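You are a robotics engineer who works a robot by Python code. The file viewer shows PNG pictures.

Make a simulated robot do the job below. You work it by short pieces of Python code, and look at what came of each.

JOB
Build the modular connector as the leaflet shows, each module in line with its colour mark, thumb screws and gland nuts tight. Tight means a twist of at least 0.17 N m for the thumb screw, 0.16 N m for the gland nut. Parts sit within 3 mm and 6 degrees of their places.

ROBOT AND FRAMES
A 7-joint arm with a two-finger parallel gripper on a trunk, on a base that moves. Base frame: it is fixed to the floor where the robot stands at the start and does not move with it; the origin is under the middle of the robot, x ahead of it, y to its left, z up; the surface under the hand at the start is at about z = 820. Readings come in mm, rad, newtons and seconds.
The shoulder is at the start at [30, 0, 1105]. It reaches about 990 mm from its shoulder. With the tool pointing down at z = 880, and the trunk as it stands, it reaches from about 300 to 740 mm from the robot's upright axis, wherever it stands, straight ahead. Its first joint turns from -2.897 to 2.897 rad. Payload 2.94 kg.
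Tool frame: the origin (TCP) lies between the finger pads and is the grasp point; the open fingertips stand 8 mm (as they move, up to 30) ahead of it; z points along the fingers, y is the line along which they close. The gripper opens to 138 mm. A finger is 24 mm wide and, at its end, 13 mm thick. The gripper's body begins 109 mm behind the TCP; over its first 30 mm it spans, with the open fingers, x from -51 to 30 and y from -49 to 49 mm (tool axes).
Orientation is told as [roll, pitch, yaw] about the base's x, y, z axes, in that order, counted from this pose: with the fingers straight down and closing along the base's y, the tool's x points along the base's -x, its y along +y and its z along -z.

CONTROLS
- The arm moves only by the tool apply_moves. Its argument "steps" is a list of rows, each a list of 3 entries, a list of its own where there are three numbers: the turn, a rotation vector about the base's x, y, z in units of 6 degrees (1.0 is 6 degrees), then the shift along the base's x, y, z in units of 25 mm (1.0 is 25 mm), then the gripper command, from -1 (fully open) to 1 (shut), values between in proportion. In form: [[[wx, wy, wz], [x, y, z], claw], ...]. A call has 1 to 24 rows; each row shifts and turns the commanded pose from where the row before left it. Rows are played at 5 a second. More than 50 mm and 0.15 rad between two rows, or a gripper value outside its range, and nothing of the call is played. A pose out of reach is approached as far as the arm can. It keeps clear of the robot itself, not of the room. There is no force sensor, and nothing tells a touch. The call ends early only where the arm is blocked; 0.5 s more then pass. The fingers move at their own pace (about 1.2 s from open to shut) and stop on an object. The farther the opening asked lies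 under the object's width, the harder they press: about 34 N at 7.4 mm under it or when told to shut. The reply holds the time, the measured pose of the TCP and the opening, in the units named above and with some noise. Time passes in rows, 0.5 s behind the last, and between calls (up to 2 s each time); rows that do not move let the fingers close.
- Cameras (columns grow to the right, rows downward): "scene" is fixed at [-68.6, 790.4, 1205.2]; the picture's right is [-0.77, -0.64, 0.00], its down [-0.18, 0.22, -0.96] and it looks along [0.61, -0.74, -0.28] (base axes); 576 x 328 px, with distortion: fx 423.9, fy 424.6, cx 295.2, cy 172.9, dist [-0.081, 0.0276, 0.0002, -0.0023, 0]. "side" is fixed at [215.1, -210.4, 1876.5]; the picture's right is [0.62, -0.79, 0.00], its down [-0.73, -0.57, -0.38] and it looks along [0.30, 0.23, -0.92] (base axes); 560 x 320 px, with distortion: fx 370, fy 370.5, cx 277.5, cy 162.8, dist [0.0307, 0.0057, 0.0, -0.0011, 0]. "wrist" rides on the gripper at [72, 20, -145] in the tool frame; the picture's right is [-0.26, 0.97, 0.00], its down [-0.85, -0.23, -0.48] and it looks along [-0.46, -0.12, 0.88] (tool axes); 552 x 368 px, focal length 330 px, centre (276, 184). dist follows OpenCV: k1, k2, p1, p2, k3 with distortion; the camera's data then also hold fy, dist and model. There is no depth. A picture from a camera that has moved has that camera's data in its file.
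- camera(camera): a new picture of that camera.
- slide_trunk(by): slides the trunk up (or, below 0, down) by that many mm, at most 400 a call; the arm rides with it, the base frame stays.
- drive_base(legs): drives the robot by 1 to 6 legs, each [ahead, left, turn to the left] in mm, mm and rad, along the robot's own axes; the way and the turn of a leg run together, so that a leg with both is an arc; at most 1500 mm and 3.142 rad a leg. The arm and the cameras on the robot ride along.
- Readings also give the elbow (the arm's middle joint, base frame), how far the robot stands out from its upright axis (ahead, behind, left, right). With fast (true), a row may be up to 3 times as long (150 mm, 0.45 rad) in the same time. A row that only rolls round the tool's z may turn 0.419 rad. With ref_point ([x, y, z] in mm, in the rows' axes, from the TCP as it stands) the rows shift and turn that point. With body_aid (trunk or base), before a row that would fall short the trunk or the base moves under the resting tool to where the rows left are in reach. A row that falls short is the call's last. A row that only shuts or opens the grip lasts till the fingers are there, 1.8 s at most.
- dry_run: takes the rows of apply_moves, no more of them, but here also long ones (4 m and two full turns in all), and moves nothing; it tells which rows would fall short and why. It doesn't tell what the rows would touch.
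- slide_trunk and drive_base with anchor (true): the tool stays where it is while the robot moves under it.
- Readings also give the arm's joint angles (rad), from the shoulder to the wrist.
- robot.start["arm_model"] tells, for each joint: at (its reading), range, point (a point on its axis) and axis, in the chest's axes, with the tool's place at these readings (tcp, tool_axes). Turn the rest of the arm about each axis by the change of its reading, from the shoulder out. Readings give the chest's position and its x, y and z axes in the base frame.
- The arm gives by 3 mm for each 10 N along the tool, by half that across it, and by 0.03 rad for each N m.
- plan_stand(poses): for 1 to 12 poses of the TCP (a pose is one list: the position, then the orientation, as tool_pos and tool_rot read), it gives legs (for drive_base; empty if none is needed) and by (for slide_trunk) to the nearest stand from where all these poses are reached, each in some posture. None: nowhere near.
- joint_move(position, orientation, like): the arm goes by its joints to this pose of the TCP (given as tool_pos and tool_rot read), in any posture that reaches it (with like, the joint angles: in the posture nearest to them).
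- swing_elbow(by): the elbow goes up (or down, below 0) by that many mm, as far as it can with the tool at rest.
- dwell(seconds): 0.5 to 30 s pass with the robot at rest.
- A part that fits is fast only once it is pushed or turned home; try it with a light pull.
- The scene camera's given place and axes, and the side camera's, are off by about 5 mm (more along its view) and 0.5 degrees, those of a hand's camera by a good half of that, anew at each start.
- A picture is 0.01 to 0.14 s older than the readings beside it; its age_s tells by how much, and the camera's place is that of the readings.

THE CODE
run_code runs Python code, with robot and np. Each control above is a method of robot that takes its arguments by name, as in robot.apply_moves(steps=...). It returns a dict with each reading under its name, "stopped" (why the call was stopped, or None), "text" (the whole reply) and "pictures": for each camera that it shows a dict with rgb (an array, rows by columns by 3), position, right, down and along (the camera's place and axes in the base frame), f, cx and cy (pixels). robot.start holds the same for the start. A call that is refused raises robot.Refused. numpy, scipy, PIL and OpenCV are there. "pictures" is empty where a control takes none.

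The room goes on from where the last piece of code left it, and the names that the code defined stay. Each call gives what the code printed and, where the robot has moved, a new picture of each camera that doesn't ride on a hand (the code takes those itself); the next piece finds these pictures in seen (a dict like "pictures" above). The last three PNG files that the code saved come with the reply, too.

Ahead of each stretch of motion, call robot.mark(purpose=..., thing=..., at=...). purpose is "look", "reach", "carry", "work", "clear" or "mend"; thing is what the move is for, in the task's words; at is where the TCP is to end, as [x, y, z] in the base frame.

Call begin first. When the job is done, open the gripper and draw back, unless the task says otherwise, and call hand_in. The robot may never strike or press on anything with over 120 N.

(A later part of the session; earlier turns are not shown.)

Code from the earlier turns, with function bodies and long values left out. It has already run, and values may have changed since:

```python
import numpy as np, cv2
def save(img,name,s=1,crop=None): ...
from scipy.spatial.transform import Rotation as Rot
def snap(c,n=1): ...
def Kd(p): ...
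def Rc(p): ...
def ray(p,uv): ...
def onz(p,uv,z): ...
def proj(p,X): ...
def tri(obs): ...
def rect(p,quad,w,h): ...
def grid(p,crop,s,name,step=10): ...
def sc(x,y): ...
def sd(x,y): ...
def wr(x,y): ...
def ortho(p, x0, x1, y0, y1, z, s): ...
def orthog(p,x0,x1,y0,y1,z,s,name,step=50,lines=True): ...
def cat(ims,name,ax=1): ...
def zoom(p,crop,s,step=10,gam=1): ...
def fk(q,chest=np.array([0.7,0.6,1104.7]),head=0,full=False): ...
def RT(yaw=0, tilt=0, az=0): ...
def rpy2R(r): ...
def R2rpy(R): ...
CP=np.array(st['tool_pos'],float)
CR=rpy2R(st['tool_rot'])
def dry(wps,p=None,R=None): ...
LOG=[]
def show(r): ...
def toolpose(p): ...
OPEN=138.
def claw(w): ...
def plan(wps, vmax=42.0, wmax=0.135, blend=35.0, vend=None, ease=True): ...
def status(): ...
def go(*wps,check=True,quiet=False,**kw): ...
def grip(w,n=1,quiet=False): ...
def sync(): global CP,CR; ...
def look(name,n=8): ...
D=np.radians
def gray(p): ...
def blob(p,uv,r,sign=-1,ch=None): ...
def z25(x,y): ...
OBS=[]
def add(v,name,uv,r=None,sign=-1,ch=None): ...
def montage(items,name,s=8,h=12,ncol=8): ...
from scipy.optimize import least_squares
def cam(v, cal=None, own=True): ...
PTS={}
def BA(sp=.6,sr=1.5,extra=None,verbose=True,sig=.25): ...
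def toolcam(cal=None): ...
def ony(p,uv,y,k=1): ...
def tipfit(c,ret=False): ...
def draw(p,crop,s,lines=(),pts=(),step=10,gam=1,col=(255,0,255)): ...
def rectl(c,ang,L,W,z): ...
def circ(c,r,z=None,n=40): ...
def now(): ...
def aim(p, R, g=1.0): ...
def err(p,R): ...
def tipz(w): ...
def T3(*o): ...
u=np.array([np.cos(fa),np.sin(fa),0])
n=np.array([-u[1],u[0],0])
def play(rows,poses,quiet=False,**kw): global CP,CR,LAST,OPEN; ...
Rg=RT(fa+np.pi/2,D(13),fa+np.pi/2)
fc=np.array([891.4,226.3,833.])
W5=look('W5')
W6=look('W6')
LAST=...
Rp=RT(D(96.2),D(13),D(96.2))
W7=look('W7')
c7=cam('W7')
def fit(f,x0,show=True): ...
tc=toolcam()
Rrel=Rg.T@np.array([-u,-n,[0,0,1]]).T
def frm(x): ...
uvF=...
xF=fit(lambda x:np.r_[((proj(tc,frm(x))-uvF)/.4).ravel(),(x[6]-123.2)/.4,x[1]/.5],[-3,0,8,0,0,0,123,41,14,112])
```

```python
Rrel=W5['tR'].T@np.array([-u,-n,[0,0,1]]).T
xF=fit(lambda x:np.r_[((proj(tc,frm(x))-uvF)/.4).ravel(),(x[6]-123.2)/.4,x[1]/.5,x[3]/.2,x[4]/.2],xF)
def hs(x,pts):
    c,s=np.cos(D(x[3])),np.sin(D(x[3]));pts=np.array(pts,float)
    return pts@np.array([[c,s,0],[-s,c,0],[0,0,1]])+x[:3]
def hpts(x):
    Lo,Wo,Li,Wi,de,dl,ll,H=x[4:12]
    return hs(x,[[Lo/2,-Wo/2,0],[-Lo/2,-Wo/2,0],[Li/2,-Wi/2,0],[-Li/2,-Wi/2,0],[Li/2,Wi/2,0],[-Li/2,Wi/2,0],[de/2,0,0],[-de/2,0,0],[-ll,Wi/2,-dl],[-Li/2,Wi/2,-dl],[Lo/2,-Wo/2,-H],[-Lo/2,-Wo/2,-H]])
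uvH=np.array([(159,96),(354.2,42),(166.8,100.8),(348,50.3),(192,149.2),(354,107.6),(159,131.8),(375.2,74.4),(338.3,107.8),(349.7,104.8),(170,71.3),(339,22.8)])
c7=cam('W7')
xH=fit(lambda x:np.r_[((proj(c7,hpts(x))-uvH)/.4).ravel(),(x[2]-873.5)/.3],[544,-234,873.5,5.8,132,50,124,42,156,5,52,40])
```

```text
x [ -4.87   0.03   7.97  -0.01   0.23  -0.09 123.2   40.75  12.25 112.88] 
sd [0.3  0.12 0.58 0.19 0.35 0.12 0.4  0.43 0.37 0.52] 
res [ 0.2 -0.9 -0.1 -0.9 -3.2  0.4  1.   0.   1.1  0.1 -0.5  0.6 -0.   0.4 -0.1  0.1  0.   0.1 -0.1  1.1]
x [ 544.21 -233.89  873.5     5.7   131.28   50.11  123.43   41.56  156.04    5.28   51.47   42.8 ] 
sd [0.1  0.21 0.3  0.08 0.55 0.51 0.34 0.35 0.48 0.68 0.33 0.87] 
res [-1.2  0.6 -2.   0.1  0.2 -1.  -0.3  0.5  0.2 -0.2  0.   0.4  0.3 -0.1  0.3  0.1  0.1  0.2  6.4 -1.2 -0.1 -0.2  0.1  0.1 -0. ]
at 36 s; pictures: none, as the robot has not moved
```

```python
status()
def tohs(x,X):
    c,s=np.cos(D(x[3])),np.sin(D(x[3]));return (np.array(X)-x[:3])@np.array([[c,s,0],[-s,c,0],[0,0,1]]).T
def onplane(p,uv,o,nrm):
    v=ray(p,uv);c=np.array(p['position']);return c+v*((o-c)@nrm)/(v@nrm)
ex=np.array([np.cos(D(xH[3])),np.sin(D(xH[3])),0]);ey=np.array([-ex[1],ex[0],0]);ez=np.array([0,0,1.])
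for uv in [(343.7,52),(346.8,80),(349.7,104.8)]: print(tohs(xH,onplane(c7,uv,xH[:3]-ex*xH[6]/2,ex)).round(1))
xF=fit(lambda x:np.r_[((proj(tc,frm(x))-uvF)/np.array([.4,.4,1,.6,.4,.4,.4,.4])[:,None]).ravel(),(x[6]-123.0)/.3,(x[7]-41.1)/.25,x[1]/.5,x[3]/.3,x[4]/.6],xF)
RF=Rot.from_rotvec(D(xF[3:6])).as_matrix()@Rrel   # frame axes in tool
def toolfor(Pw,Rw,pt,Rt):
    # tool pose that puts a held part (pt,Rt in tool) at (Pw,Rw)
    R=Rw@Rt.T;return np.array(Pw)-R@pt,R
RHw=np.array([-ex,-ey,ez]).T
Tp,Rp=toolfor(xH[:3]+[0,0,12.2+8],RHw,xF[:3],RF);print(Tp,R2rpy(Rp))
go((Tp,Rp));err(Tp,Rp)
W8=look('W8');c8=cam('W8')
HL=lambda x:[rectl(x,D(x[3]),x[6],x[7],x[2]),rectl(x,D(x[3]),x[4],x[5],x[2])]
cat([draw(c8,(60,30,500,260),3.5,HL(xH),hpts(xH)[6:8],20)],'a.png')
```

```text
t 35.7 cmd [ 545. -240.  965.] read [541.9, -242.1, 963.0] cam-cmd [-3.13 -1.29 -1.09] rot err mrad [-5.2  5.1  3.3] w 122.7 q [0.763, 1.119, 0.253, 0.567, -0.066, 1.623, -2.309]
[-61.7 -14.4 -15.3]
[-61.7   6.4 -15.9]
[-61.7  26.8 -15.9]
x [ -4.9    0.04   7.94  -0.02   1.04  -0.09 123.02  41.06  12.17 112.87] 
sd [0.21 0.12 0.42 0.27 0.57 0.14 0.3  0.23 0.29 0.42] 
res [-0.1 -0.5  0.1 -0.5 -0.9 -0.1  0.2 -0.   0.3  0.1 -0.3  0.3  0.1  0.5  0.   0.3  0.1 -0.2  0.1 -0.1  1.7]
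[ 544.8990622  -240.50397687  900.24786837] [ 0.00184    -0.24032696  1.66694335]
t 36.8 cmd [ 544.9 -240.5  900.2] read [545.0, -242.8, 899.5] cam-cmd [ 0.56 -1.94 -0.81] rot err mrad [-7.6  0.8  5.1] w 122.7 q [0.773, 1.183, 0.251, 0.632, -0.065, 1.503, -2.316]
   off by [ 0.56 -1.94 -0.81] [-7.6  0.8  5.1]
at 37 s; pictures: scene, side, a.png
```

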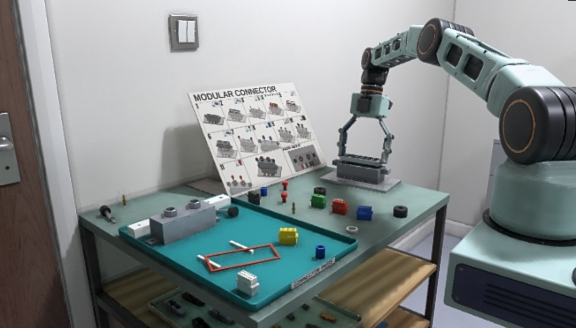

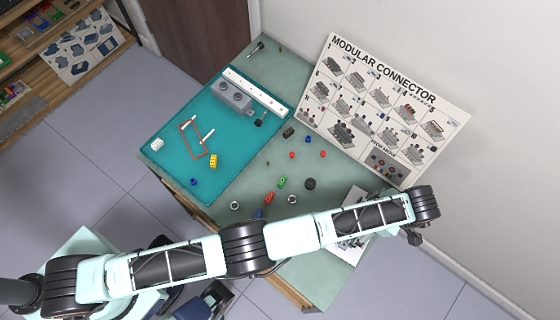

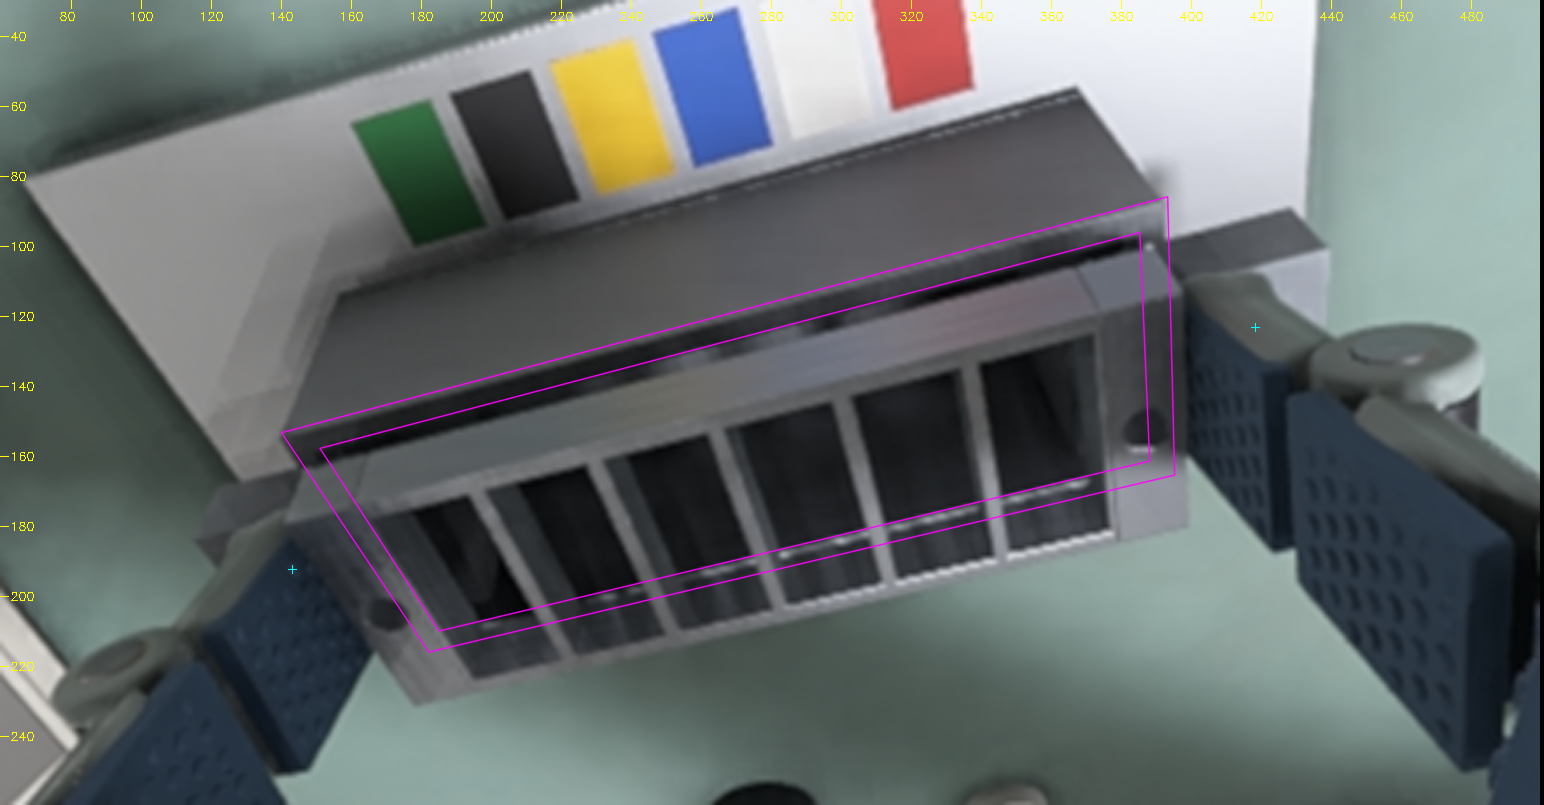

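```python
from scipy.ndimage import map_coordinates,gaussian_filter1d
def seg(a,b,n=30,t0=.04,t1=.96):
    t=np.linspace(t0,t1,n)[:,None];return np.array(a)*(1-t)+np.array(b)*t
def edgepts(p,L,R,minc=3.):
    uv=proj(p,L);t=np.gradient(uv,axis=0);t/=np.linalg.norm(t,axis=1)[:,None]+1e-9;nn=np.stack([-t[:,1],t[:,0]],1)
    s=np.arange(-R-1.5,R+1.51,.125);img=np.asarray(p['rgb'],float);prof=0
    for o in (-.7,0,.7):
        Q=uv[:,None]+o*t[:,None]+s[None,:,None]*nn[:,None]
        prof=prof+np.stack([map_coordinates(img[...,c],[Q[...,1],Q[...,0]],order=1,mode='nearest') for c in range(3)],-1)/3
    g=np.linalg.norm(gaussian_filter1d(prof,4,axis=1,order=1),axis=2)*8
    k=np.argmax(g*np.exp(-(s/(1.3*R))**2)*(np.abs(s)<=R),1);off=np.zeros(len(uv));ok=np.zeros(len(uv),bool)
    for i,j in enumerate(k):
        while 0<j<len(s)-1 and (g[i,j+1]>g[i,j] or g[i,j-1]>g[i,j]): j+=1 if g[i,j+1]>g[i,j-1] else -1
        a,b=max(j-10,0),min(j+11,len(s));w=np.clip(g[i,a:b]-.6*g[i,j],0,None);off[i]=(w*s[a:b]).sum()/(w.sum()+1e-9);ok[i]=g[i,j]>minc and abs(off[i])<R+.3
    ok&=(uv[:,0]>2)&(uv[:,0]<img.shape[1]-3)&(uv[:,1]>2)&(uv[:,1]<img.shape[0]-3)
    return uv+off[:,None]*nn,nn,ok
def efit(model,x0,prior=None,Rs=(3,2,1.2),show=True,sig=.3,minc=3.):
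    # model(x) -> list of (camera, polyline)
    x=np.array(x0,float)
    for R in Rs:
        E=[edgepts(p,L,R,minc) for p,L in model(x)]
        def res(x): return [(((proj(p,L)-q)*nn).sum(1))[ok] for (p,L),(q,nn,ok) in zip(model(x),E)]
        def f(x): return np.r_[np.concatenate(res(x))/sig,(prior(x) if prior else [])]
        def loss(z):
            nE=sum(e[2].sum() for e in E);r=np.stack([np.log1p(z),1/(1+z),-1/(1+z)**2]);r[0,nE:]=z[nE:];r[1,nE:]=1;r[2,nE:]=0;return r
        s=least_squares(f,x,loss=loss,x_scale='jac');x=s.x
    if show:
        print('x',x.round(2));print('  edges (n,mean,sd):',[(len(r),round(float(np.median(r)),2),round(float(r.std()),2)) if len(r) else 0 for r in res(x)])
    return x
# housing shape from W7
def hedges(x,which):
    Lo,Wo,Li,Wi,de,dl,ll,H=x[4:12];a,b,c,d=Lo/2,Wo/2,Li/2,Wi/2
    E={'no':seg([a,-b,0],[-a,-b,0],50),'ni':seg([c,-d,0],[-c,-d,0],50),'fi':seg([c,d,0],[-c,d,0],50),'Fi':seg([c,-d,0],[c,d,0],20),'Ni':seg([-c,-d,0],[-c,d,0],20),
       'nb':seg([a,-b,-H],[-a,-b,-H],50),'vF':seg([a,-b,-H],[a,-b,0],20),'vN':seg([-a,-b,-H],[-a,-b,0],20),'eF':circ([de/2,0,0],x[12],n=24),'eN':circ([-de/2,0,0],x[12],n=24),
       'fo':seg([a,b,0],[-a,b,0],50),'Fo':seg([a,-b,0],[a,b,0],20),'No':seg([-a,-b,0],[-a,b,0],20)}
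    return [hs(x,E[w]) for w in which]
x0=np.r_[xH,3.2]
xH=efit(lambda x:[(c7,L) for L in hedges(x,['no','ni','fi','Fi','Ni','nb','vF','vN','eF','eN'])],x0,lambda x:np.r_[(x[2]-873.5)/.01,(x[9:11]-x0[9:11])/.1],Rs=(1.5,1.2))
x8=efit(lambda y:[(c8,L) for L in hedges(np.r_[y,xH[4:]],['no','ni','fi','nb','vF','vN'])],xH[:4],lambda y:[(y[2]-873.5)/.3],Rs=(2,1.5,1.2))
def fedges(x,which):
    R=Rot.from_rotvec(D(x[3:6])).as_matrix()@Rrel;L,W,H,dh=x[6:10];a,b=L/2,W/2
    E={'nt':seg([-a,b,0],[a,b,0],50),'nb':seg([-a,b,-H],[a,b,-H],50),'ft':seg([-a,-b,0],[a,-b,0],50),'l':seg([-a,b,0],[-a,-b,0],20),'r':seg([a,b,0],[a,-b,0],20),
       'vl':seg([-a,b,0],[-a,b,-H],8),'vr':seg([a,b,0],[a,b,-H],8),'hl':circ([-dh/2,0,0],x[10],n=24),'hr':circ([dh/2,0,0],x[10],n=24)}
    return [E[w]@R.T+x[:3] for w in which]
def tcam(p):
    q=toolcam();q['rgb']=p['rgb'];return q
xF2=efit(lambda x:[(tcam(W8),L) for L in fedges(x,['nb','ft','l','r','hl','hr'])]+[(tcam(W6),L) for L in fedges(x,['nb','ft','l','r','vl','vr','hl','hr'])],np.r_[xF[:10],3.],lambda x:[(x[6]-123.0)/.05,x[1]/.3,x[3]/.1,(x[7]-41.1)/.1,(x[4]-.5)/.3],Rs=(1.5,1.2))
cat([draw(c8,(120,50,420,240),5,hedges(np.r_[x8,xH[4:]],['no','ni','fi','nb','vF','vN'])+[L@c8['tR'].T+c8['tp'] for L in fedges(xF2,['nt','nb','ft','l','r','hl','hr'])],[],20,gam=.6)],'a.png')
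```

```text
x [ 544.29 -233.87  873.5     5.73  131.04   49.94  123.78   41.59  155.97    5.28   51.47   43.07    3.04]
  edges (n,mean,sd): [(44, 0.0, 0.26), (50, 0.0, 0.15), (50, 0.01, 0.19), (20, 0.04, 0.14), (20, 0.01, 0.05), (50, -0.0, 0.08), (20, -0.05, 0.27), (20, -0.01, 0.06), (25, -0.0, 0.07), (25, 0.01, 0.11)]
x [ 544.81 -233.47  873.48    5.71]
  edges (n,mean,sd): [(49, -1.04, 0.38), (45, -0.04, 0.25), (45, 0.1, 0.46), (48, 0.03, 0.23), (20, -0.03, 0.13), (20, 0.01, 0.13)]
x [ -4.68   0.03   7.75  -0.05   0.52  -0.08 123.01  40.92  11.62 112.51   3.21]
  edges (n,mean,sd): [(50, 0.2, 0.2), (45, -0.03, 0.29), (19, 0.06, 0.43), (20, 0.13, 0.36), (25, -0.02, 0.57), (24, 0.03, 0.68), (47, -0.13, 0.27), (48, 0.02, 0.2), (19, -0.26, 0.69), (20, 0.02, 0.23), (7, -0.45, 0.22), (8, 0.24, 0.24), (25, 0.03, 0.22), (25, 0.01, 0.25)]
at 37 s; pictures: a.png
```

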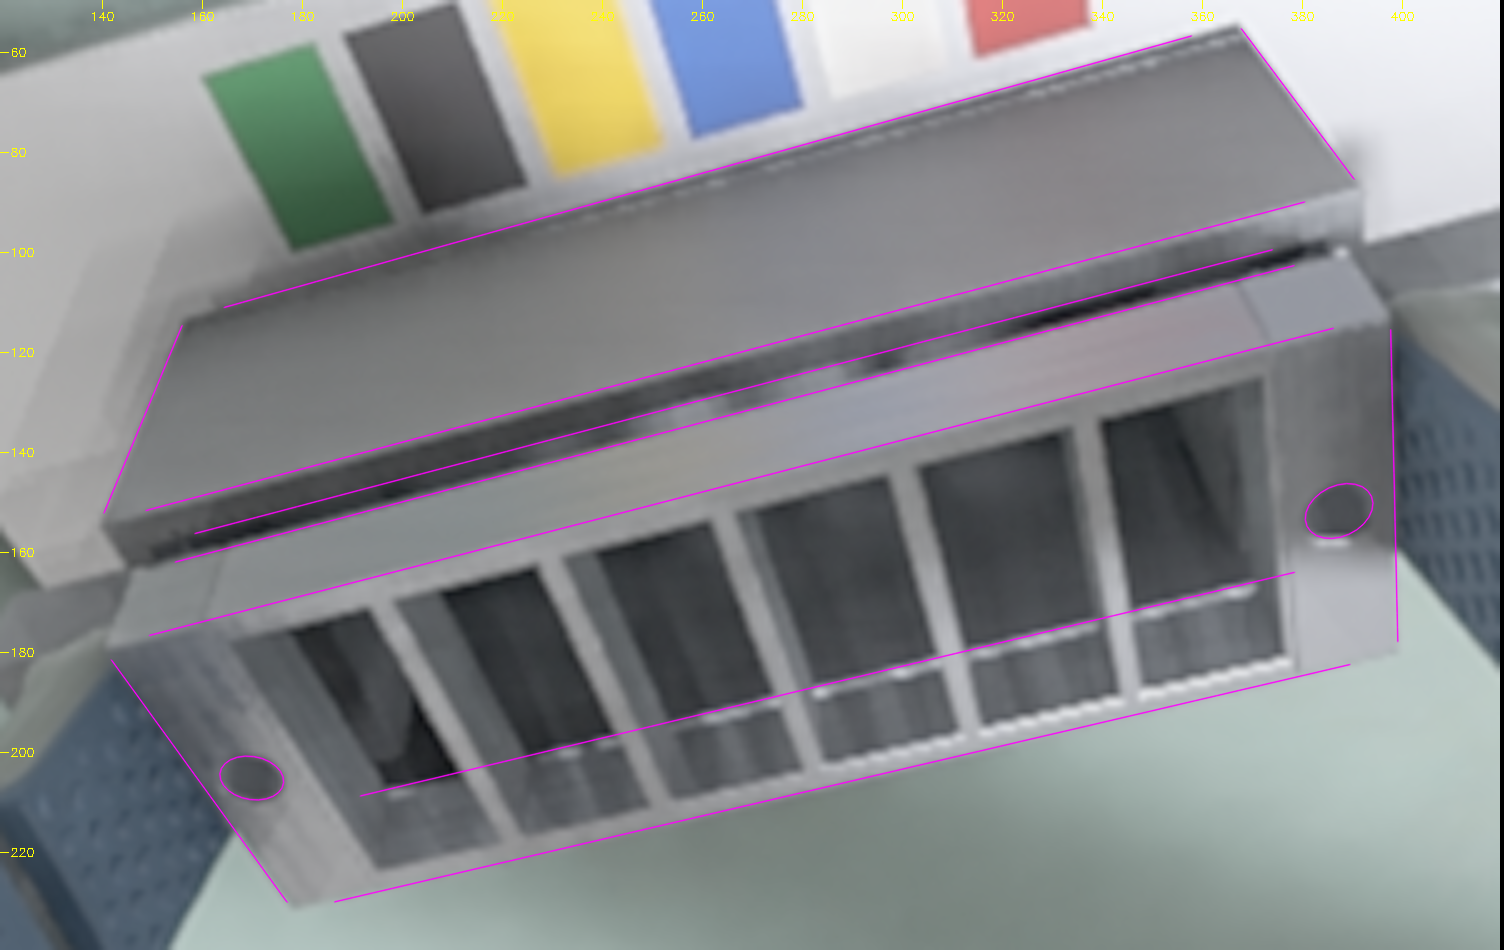

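```python
xF=xF2.copy();RF=Rot.from_rotvec(D(xF[3:6])).as_matrix()@Rrel
xH8=np.r_[x8,xH[4:]]
def frame_in_housing(p,xh):
    R=p['tR']@RF;P_=p['tp']+p['tR']@xF[:3]-R[:,2]*12.
    print('frame bottom in housing axes',tohs(xh,P_).round(2),'rot deg',np.degrees(Rot.from_matrix(R@RHw.T).as_rotvec()).round(2))
frame_in_housing(c8,xH8)
Tp,Rp=toolfor(xH8[:3]+[0,0,12+2.5],RHw,xF[:3],RF)
go(aim(Tp,Rp),vmax=4);err(Tp,Rp)
W9=look('W9');c9=cam('W9')
x9=efit(lambda y:[(c9,L) for L in hedges(np.r_[y,xH[4:]],['nb','vF','vN','no'])],x8,lambda y:[(y[2]-873.5)/.05],Rs=(2,1.5,1.2))
frame_in_housing(c9,x9)
cat([draw(c9,(120,50,420,240),5,hedges(np.r_[x9,xH[4:]],['no','nb','vF','vN']),[],20,gam=.6)],'a.png')
```

```text
frame bottom in housing axes [-0.34 -2.63  7.49] rot deg [0.08 0.12 0.29]
t 37.7 cmd [ 544.9 -237.8  895.3] read [546.1, -240.9, 895.9] cam-cmd [-0.05 -1.62  0.86] rot err mrad [1.8 8.3 0.2] w 122.7 q [0.773, 1.183, 0.251, 0.644, -0.061, 1.496, -2.306]
   off by [-0.6   0.32  1.67] [ 9.4  7.5 -4.9]
x [ 544.53 -233.    873.54    5.56]
  edges (n,mean,sd): [(48, -0.04, 0.31), (20, -1.15, 0.1), (20, 0.06, 0.12), (48, -1.27, 0.72)]
frame bottom in housing axes [-0.43  0.07  4.18] rot deg [ 0.54  0.43 -0.28]
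at 38 s; pictures: scene, side, a.png
```

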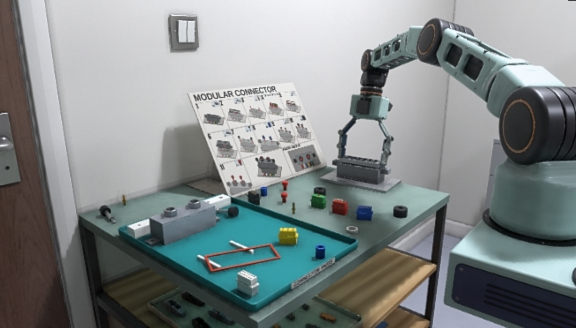

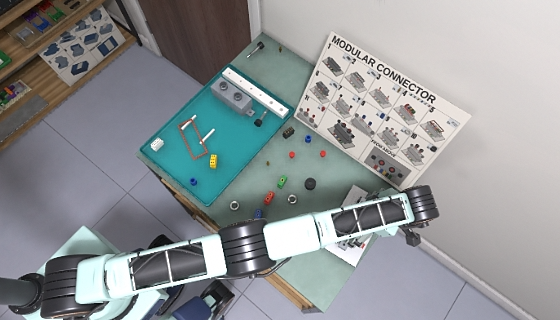

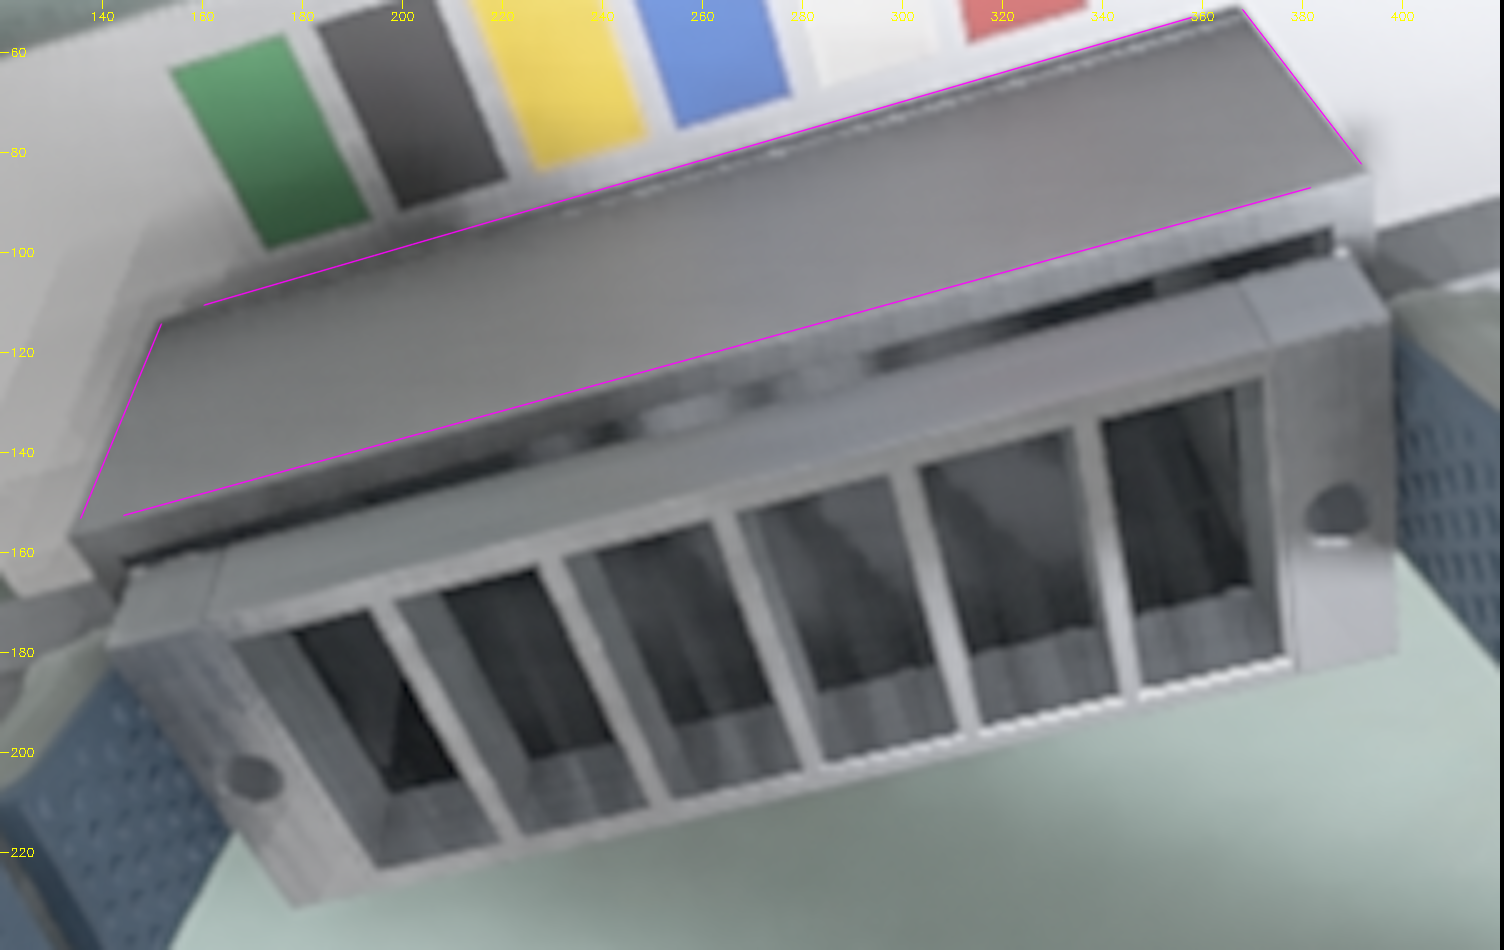

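```python
for uv in [(175,29.5),(192.5,24),(205,55.5),(187.5,60),(100,42)]: print(tohs(xH,onz(c7,uv,830.5)).round(1))
for uv in [(296.5,28.5),(315.3,23.2)]: print(tohs(xH,onz(c7,uv,830.5)).round(1))
def shift(p,d):
    q=dict(p);Q=Rot.from_rotvec(np.array(d[3:])/1000).as_matrix();q['position']=p['tp']+d[:3]+Q@(p['position']-p['tp']);q['tp']=p['tp']+d[:3];q['tR']=Q@p['tR']
    for k in ('right','down','along'): q[k]=Q@p[k]
    return q
def medges(x,m,which=range(6)):
    pit,w,y0,y1,zz,xo=m;o=[]
    for i in which:
        c=xo+(2.5-i)*pit
        o+=[hs(x,L) for L in (seg([c-w/2,y0,zz],[c-w/2,y1,zz],8,.12,.88),seg([c+w/2,y0,zz],[c+w/2,y1,zz],8,.12,.88),seg([c-w/2,y0,zz],[c+w/2,y0,zz],6,.15,.85),seg([c-w/2,y1,zz],[c+w/2,y1,zz],6,.15,.85))]
    return o
```

```text
[ 48.8 -51.7 -43. ]
[ 35.5 -51.8 -43. ]
[ 35.4 -29.  -43. ]
[ 49.3 -29.4 -43. ]
[103.5 -57.9 -43. ]
[-35.1 -29.4 -43. ]
[-49.  -29.3 -43. ]
at 38 s; pictures: none, as the robot has not moved
```

```python
MK=[0,1,2,3,5]
def mdl(x):
    h=np.r_[x[:2],873.5,x[2],x[3:8],5.3,51.5,x[8],3.04];m=np.r_[x[9:13],-x[8],x[13]]
    a=c7;b=shift(c8,x[14:20]);c=shift(c9,x[20:26])
    return [(a,L) for L in hedges(h,['no','ni','fi','Fi','Ni','nb','vF','vN','eF','eN'])+medges(h,m,MK)]+[(b,L) for L in hedges(h,['nb','vF','vN'])+medges(h,m,MK)]+[(c,L) for L in hedges(h,['nb','vF','vN'])+medges(h,m,MK)]
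x0=np.r_[xH[:2],xH[3],xH[4:9],43,16.85,13.7,-51.7,-29.3,0,-.5,-.4,0,0,0,0,-.3,-.8,0,0,0,0]
xj=efit(mdl,x0,lambda x:np.r_[x[14:26]/np.tile([.8,.8,.8,1.5,1.5,1.5],2)],Rs=(2,1.5,1.2),sig=.5)
xH=np.r_[xj[:2],873.5,xj[2],xj[3:8],5.3,51.5,xj[8],3.04];MM=np.r_[xj[9:13],-xj[8],xj[13]]
frame_in_housing(shift(c8,xj[14:20]),xH);frame_in_housing(shift(c9,xj[20:26]),xH)
def refcam(p,edges,marks=MK,show=True,Rs=(2.5,1.5,1.2),extra=()):
    c=cam(p)
    d=efit(lambda d:[(shift(c,d),L) for L in hedges(xH,edges)+medges(xH,MM,marks)+list(extra)],np.zeros(6),lambda d:d/[.8,.8,.8,1.5,1.5,1.5],Rs=Rs,sig=.5,show=False)
    if show: print('camera shift',d.round(2))
    return shift(c,d)
```

```text
x [ 544.28 -233.87    5.71  131.09   49.94  123.78   41.6   155.97   43.17   16.96   13.63  -51.95  -29.31    0.04   -0.54   -0.43   -0.01    0.39   -0.1
    0.43   -0.61   -0.36   -1.44   -0.07   -0.32    1.41]
  edges (n,mean,sd): [(44, 0.01, 0.27), (50, 0.0, 0.16), (50, 0.01, 0.19), (20, 0.02, 0.14), (20, 0.0, 0.05), (50, -0.05, 0.07), (20, -0.03, 0.27), (20, -0.05, 0.06), (25, 0.02, 0.07), (25, 0.0, 0.09), (8, 0.06, 0.06), (8, 0.02, 0.08), (6, -0.02, 0.05), (6, -0.03, 0.03), (8, -0.07, 0.05), (8, 0.14, 0.04), (6, 0.11, 0.04), (6, -0.14, 0.05), (8, -0.04, 0.05), (8, 0.04, 0.02), (6, -0.07, 0.08), (6, -0.11, 0.02), (8, -0.01, 0.04), (8, 0.06, 0.06), (6, -0.07, 0.05), (6, -0.03, 0.06), (5, 0.01, 0.12), (7, 0.07, 0.1), 0, (6, -0.1, 0.06), (48, 0.0, 0.21), (20, 0.02, 0.13), (20, 0.01, 0.14), (8, -0.01, 0.06), (8, -0.01, 0.09), (6, 0.03, 0.06), (6, 0.02, 0.03), (8, -0.02, 0.05), (8, 0.03, 0.06), (6, 0.17, 0.06), (6, 0.03, 0.07), (8, -0.12, 0.04), (8, 0.02, 0.05), (6, 0.04, 0.07), (6, 0.05, 0.04), (8, 0.02, 0.04), (8, -0.1, 0.07), (6, -0.07, 0.04), (6, 0.09, 0.05), (8, 0.07, 0.1), (8, -0.03, 0.06), (6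, -0.03, 0.08), (6, -0.02, 0.03), (48, -0.03, 0.27), (20, -0.02, 0.08), (20, 0.01, 0.13), (8, 0.09, 0.05), (8, -0.05, 0.06), (6, -0.03, 0.09), (6, 0.03, 0.04), (8, 0.02, 0.03), (8, 0.02, 0.05), (6, 0.09, 0.05), (6, 0.06, 0.04), (8, -0.09, 0.09), (8, -0.02, 0.03), (6, 0.02, 0.08), (6, 0.02, 0.04), (8, 0.05, 0.05), (8, -0.14, 0.04), (6, -0.05, 0.07), (6, 0.06, 0.06), (8, 0.0, 0.11), (8, 0.01, 0.06), (6, -0.06, 0.09), (6, 0.04, 0.03)]
frame bottom in housing axes [-0.35 -2.65  7.46] rot deg [0.1  0.12 0.32]
frame bottom in housing axes [-0.74  0.61  2.78] rot deg [ 0.53  0.41 -0.2 ]
at 38 s; pictures: none, as the robot has not moved
```

```python
def efit(model,x0,prior=None,Rs=(3,2,1.2),show=True,sig=.3,minc=3.):
    x=np.array(x0,float)
    for R in Rs:
        E=[edgepts(p,L,R,minc) for p,L in model(x)]
        def res(x): return [(((proj(p,L)-q)*nn).sum(1))[ok] for (p,L),(q,nn,ok) in zip(model(x),E)]
        def f(x): return np.r_[np.concatenate(res(x))/sig,(prior(x) if prior else [])]
        def loss(z):
            nE=sum(e[2].sum() for e in E);r=np.stack([np.log1p(z),1/(1+z),-1/(1+z)**2]);r[0,nE:]=z[nE:];r[1,nE:]=1;r[2,nE:]=0;return r
        s=least_squares(f,x,loss=loss,x_scale='jac');x=s.x
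    efit.res=res(x);a=np.concatenate(efit.res);efit.rms=float(np.sqrt(np.mean(np.clip(a,-1,1)**2)))
    if show: print('x',x.round(2),'n',len(a),'rms',round(efit.rms,2),'bad edges',[(i,round(float(np.median(r)),2)) for i,r in enumerate(efit.res) if len(r) and abs(np.median(r))>.35])
    return x
def rot(v): return Rot.from_rotvec(D(np.array(v,float))).as_matrix()
def rel(d,r=(0,0,0),**kw): return go((CP+np.array(d,float),rot(r)@CR),**kw)
rel(0.7*ex-0.55*ey+[0,0,-5],(-.2,-.15,.15),vmax=3)
W10=look('W10');c10=refcam(W10,['nb','vF','vN']);frame_in_housing(c10,xH)
cat([zoom(W10,(120,50,420,240),5,20,gam=.6)],'a.png')
```

```text
t 38.8 cmd [ 545.7 -238.3  890.3] read [545.6, -240.1, 892.4] cam-cmd [ 0.29 -1.37  1.96] rot err mrad [-4.   2.  -0.5] w 122.7 q [0.773, 1.178, 0.251, 0.665, -0.063, 1.471, -2.307]
camera shift [-0.41 -0.41 -0.63  0.17  0.09  0.37]
frame bottom in housing axes [ 0.65  0.02 -0.37] rot deg [ 0.02 -0.07 -0.15]
at 39 s; pictures: scene, side, a.png
```

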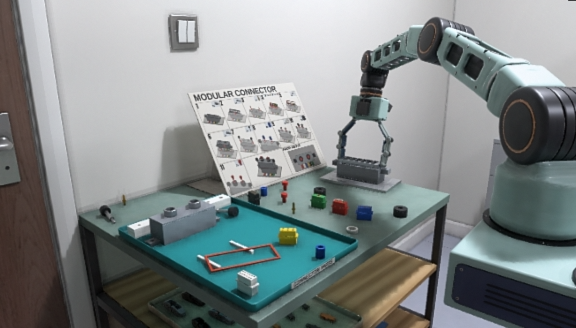

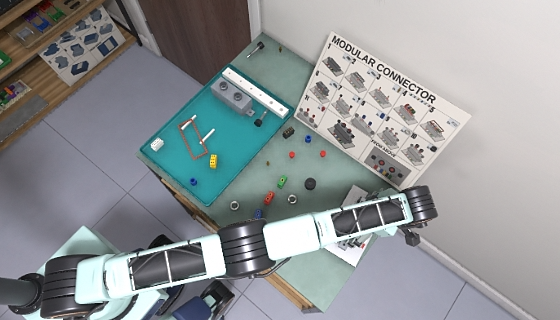

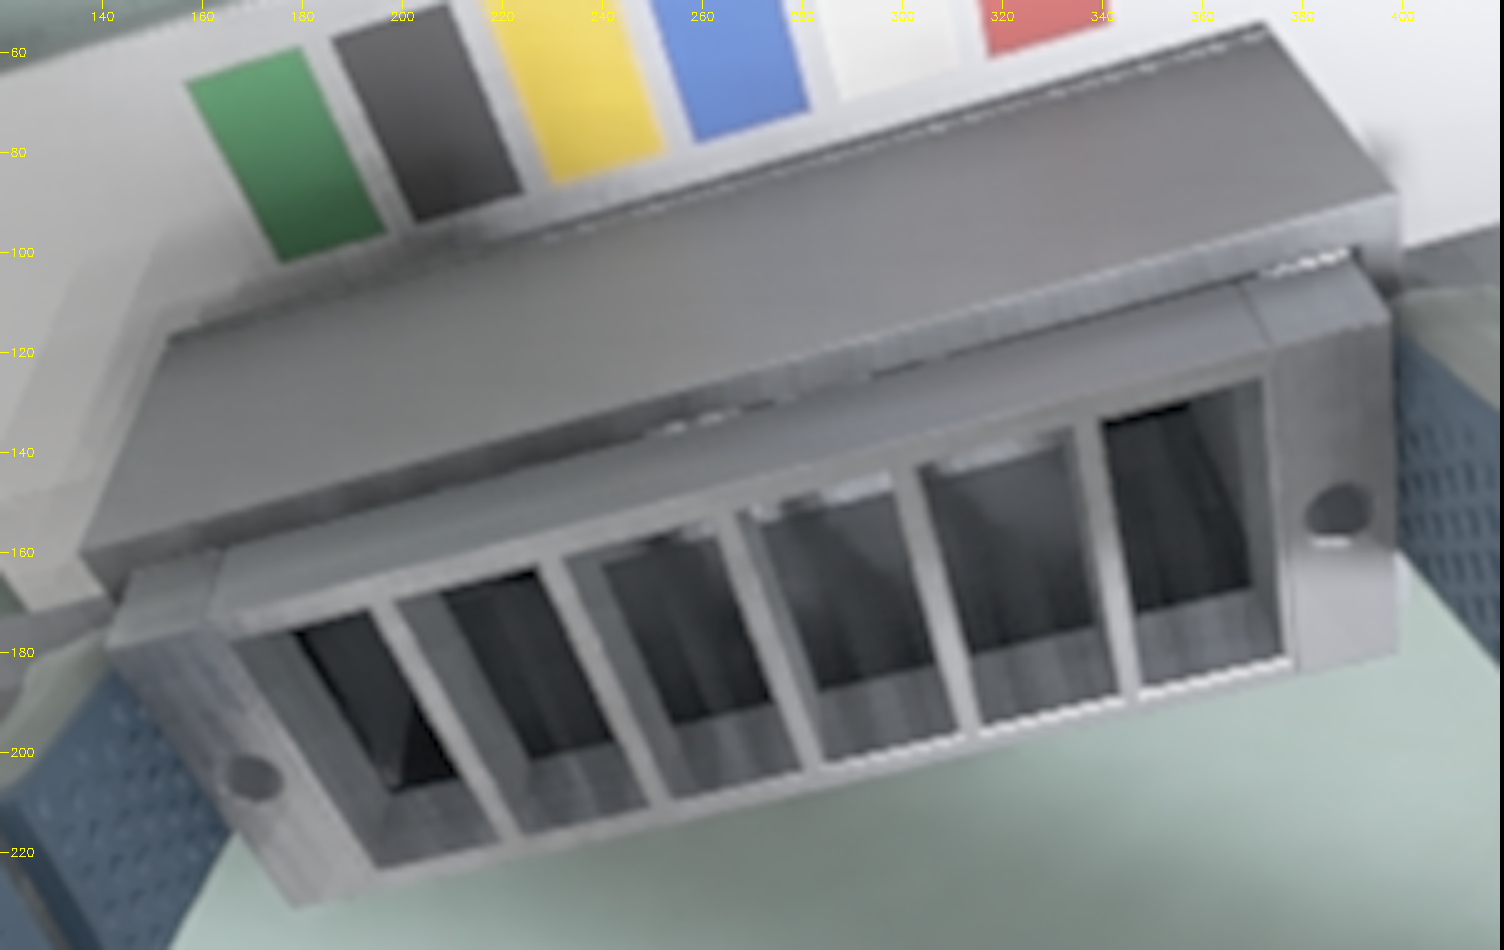

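```python
go((CP-0.8*ex,),(CP-0.8*ex+[0,0,-3],),vmax=2,blend=0)
W11=look('W11');c11=refcam(W11,['nb','vF','vN']);frame_in_housing(c11,xH)
cat([zoom(W11,(120,50,420,240),5,20,gam=.6)],'a.png')
```

```text
t 39.8 cmd [ 544.9 -238.4  887.3] read [545.2, -240.0, 892.4] cam-cmd [ 0.81 -1.25  4.92] rot err mrad [-5.4  1.8  0.5] w 122.7 q [0.773, 1.178, 0.251, 0.665, -0.063, 1.47, -2.307]
camera shift [-0.46 -0.37 -0.65  0.15  0.21  0.43]
frame bottom in housing axes [ 0.32  0.1  -0.44] rot deg [-0.07 -0.08 -0.09]
at 40 s; pictures: scene, side, a.png
```

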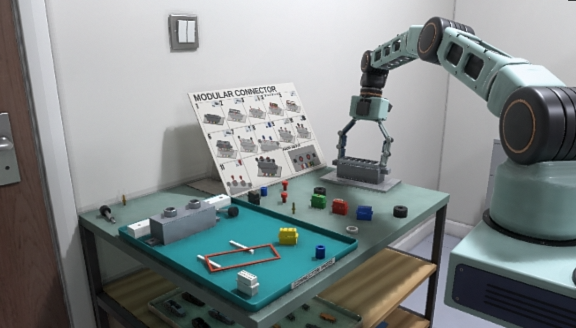

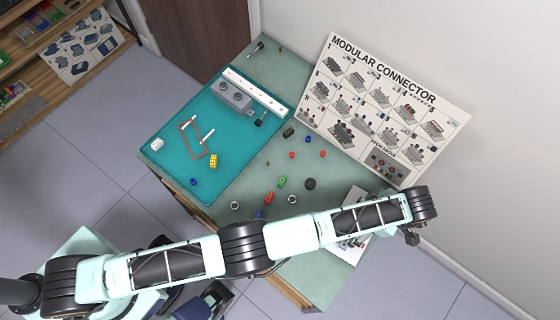

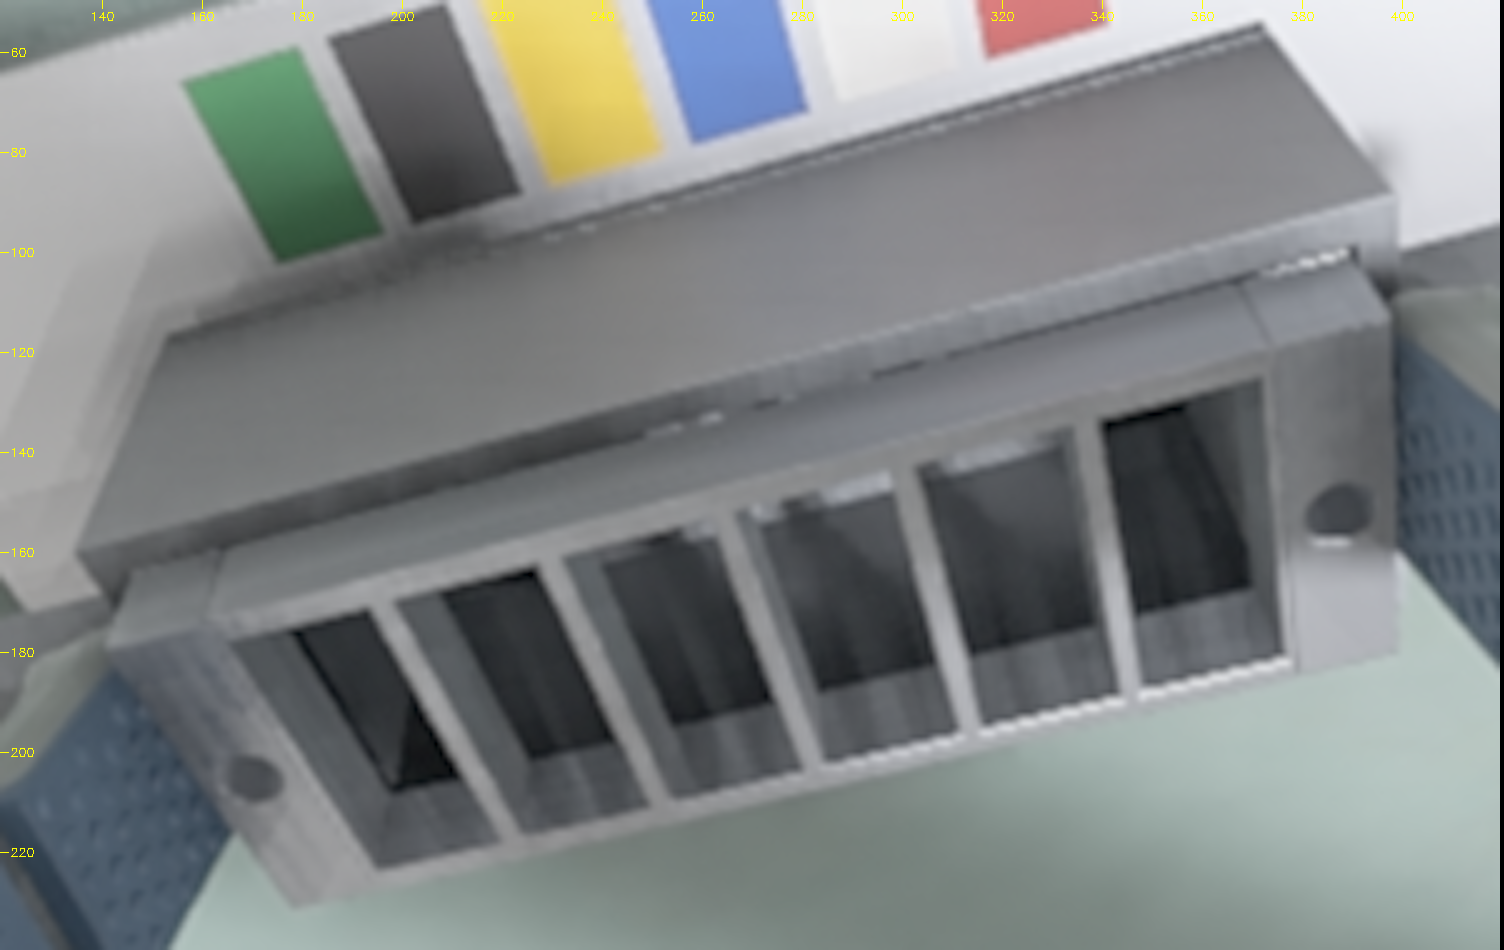

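```python
W11=look('W11',24)
hl=hedges(xH,['ni','no'])+[rectl(xH,D(xH[3]),xH[6],xH[7],xH[2])]
c11['rgb']=W11['rgb']
cat([cat([zoom(W11,(128,148,178,186),15,gam=.7),zoom(W11,(358,84,408,122),15,gam=.7)],None),cat([draw(c11,(128,148,178,186),15,hl,gam=.7),draw(c11,(358,84,408,122),15,hl,gam=.7)],None)],'a.png',0)
```

```text
at 40 s; pictures: a.png
```

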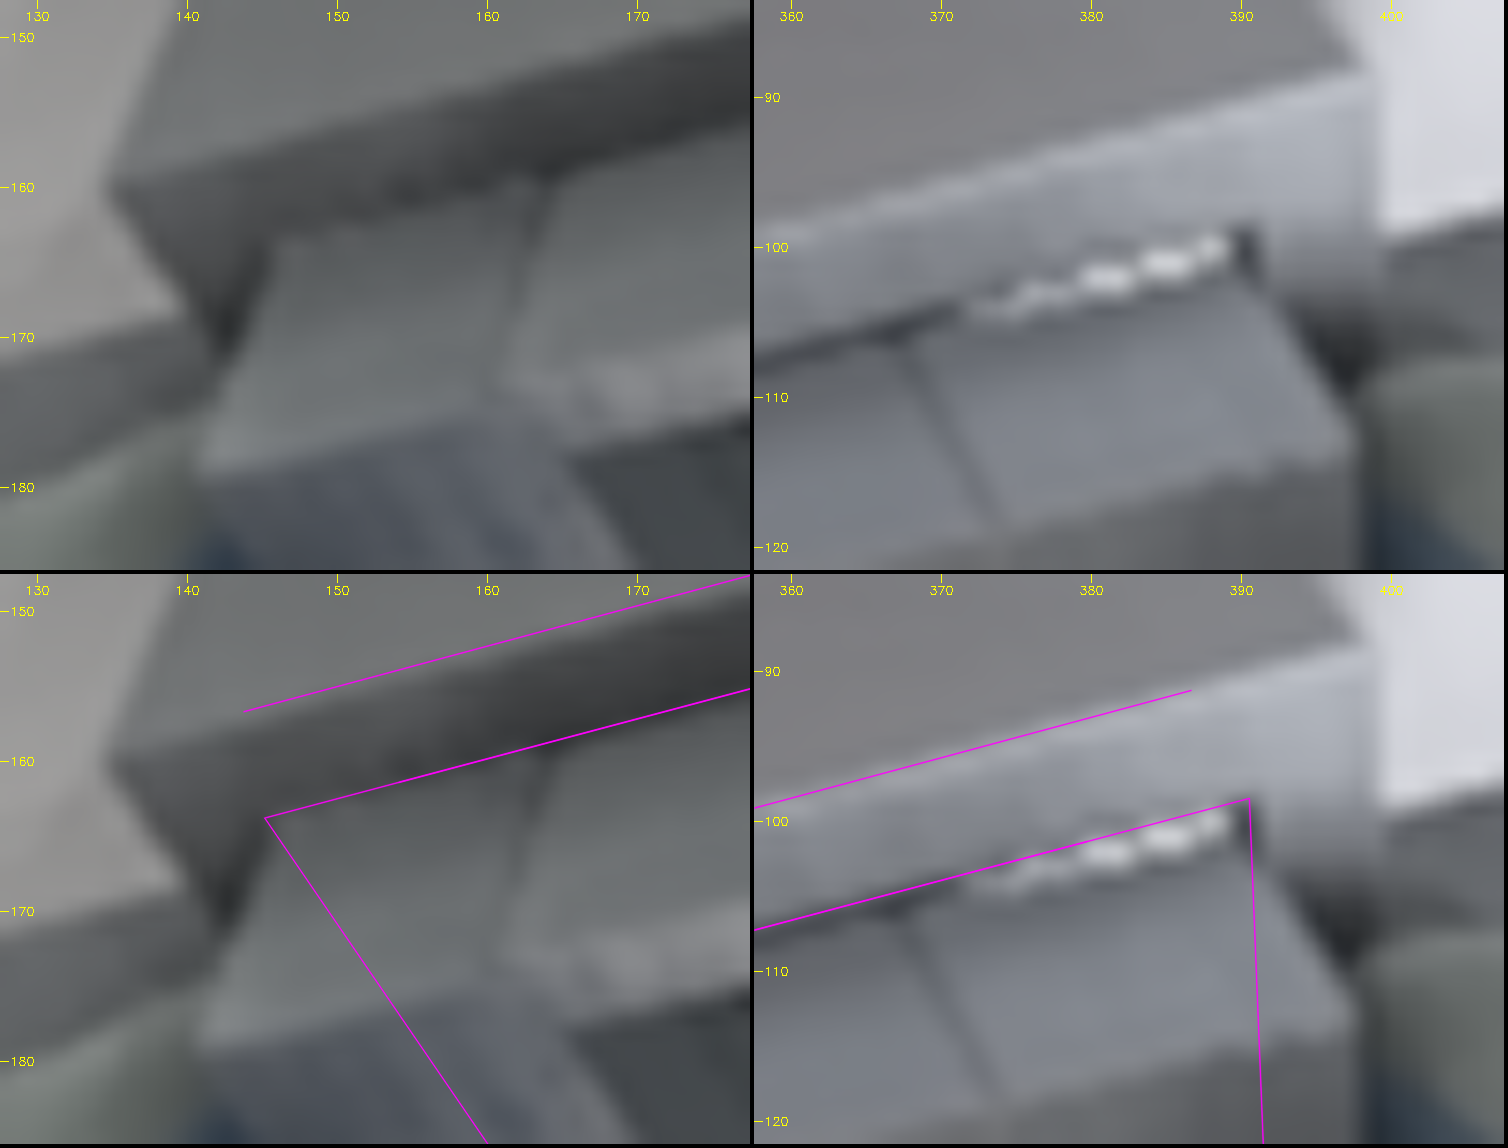

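```python
def steps(ds,rs=None,w=None,quiet=False):
    rows=[];poses=[];p=CP.copy();R=CR.copy()
    for i,d in enumerate(ds):
        r_=np.zeros(3) if rs is None else np.array(rs[i],float);o=OPEN if w is None else (w[i] if hasattr(w,'__len__') else w)
        p=p+np.array(d,float);R=rot(r_)@R;rows.append([list(r_/6),list(np.array(d,float)/25),claw(o)]);poses.append((p,R,o))
    return play(rows,poses,quiet)
steps([2.5*ez,-.4*ex,-.4*ex-.15*ey,-.3*ex-.15*ey])
W12=look('W12');c12=refcam(W12,['nb','vF','vN']);frame_in_housing(c12,xH)
cat([zoom(W12,(128,148,178,186),15,gam=.7),zoom(W12,(358,84,408,122),15,gam=.7)],'a.png')
```

```text
t 40.8 cmd [ 543.8 -238.8  889.8] read [545.1, -239.7, 892.4] cam-cmd [ 1.73 -0.53  2.43] rot err mrad [-5.4  1.9  0.8] w 122.7 q [0.775, 1.173, 0.251, 0.674, -0.063, 1.466, -2.307]
camera shift [-0.47 -0.38 -0.67  0.05  0.04  0.34]
frame bottom in housing axes [ 0.21  0.42 -0.45] rot deg [-0.07 -0.09 -0.07]
at 41 s; pictures: scene, side, a.png
```

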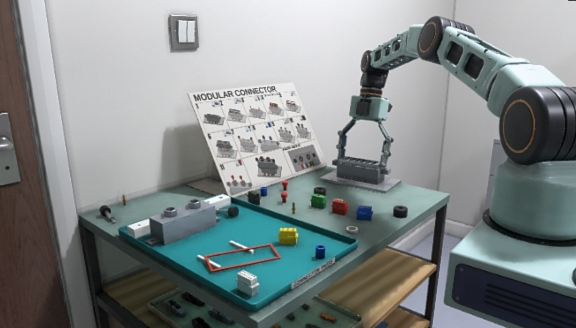

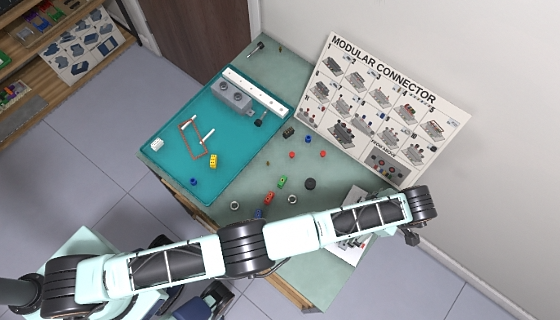

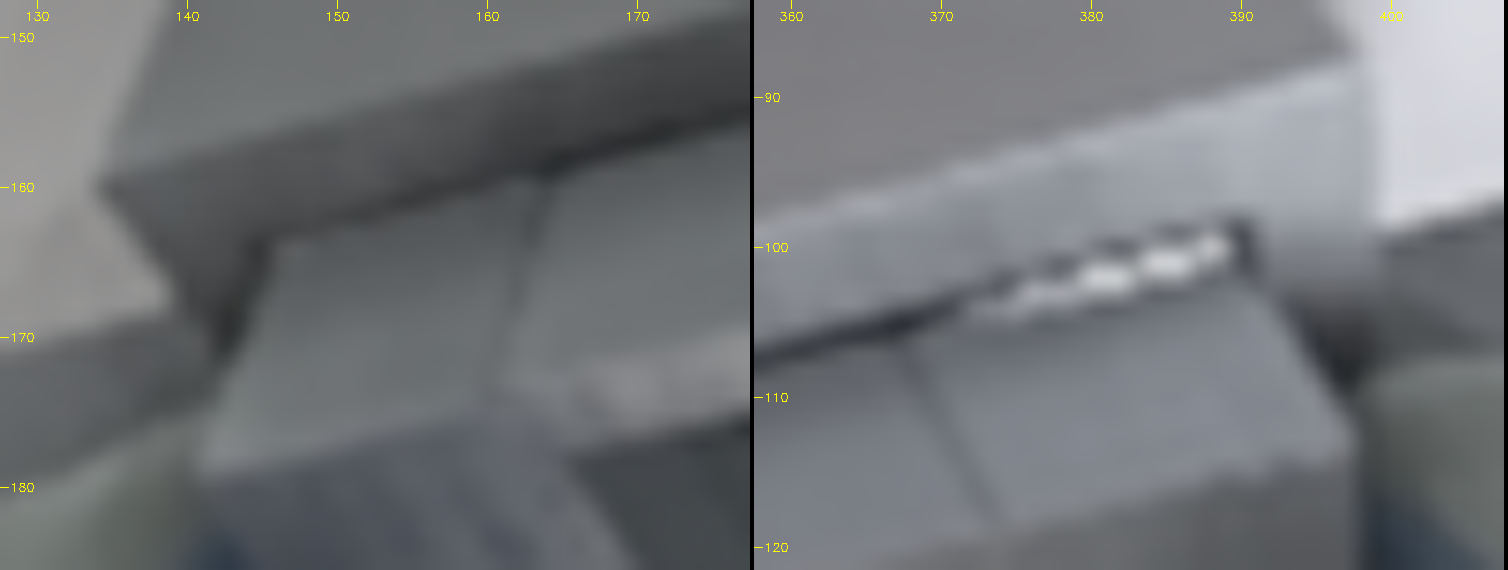

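```python
steps([.7*ez+.5*ex,-.5*ey,-.5*ey])
W13=look('W13');c13=refcam(W13,['nb','vF','vN']);frame_in_housing(c13,xH)
cat([zoom(W13,(128,148,178,186),15,gam=.7),zoom(W13,(358,84,408,122),15,gam=.7)],'a.png')
print(LAST['chest position'],[ (l[0]) for l in LOG[-3:]])
```

```text
t 41.8 cmd [ 544.4 -239.7  890.5] read [545.7, -240.6, 892.1] cam-cmd [1.21 0.03 1.79] rot err mrad [-2.   0.6  0.6] w 122.7 q [0.775, 1.18, 0.251, 0.661, -0.063, 1.475, -2.311]
camera shift [-0.77 -0.55 -0.68  0.16  0.54  0.2 ]
frame bottom in housing axes [-0.05 -0.05 -0.38] rot deg [ 0.13 -0.13 -0.1 ]
[-10.4, 137.9, 1105.4] [39.8, 40.8, 41.8]
at 42 s; pictures: scene, side, a.png
```

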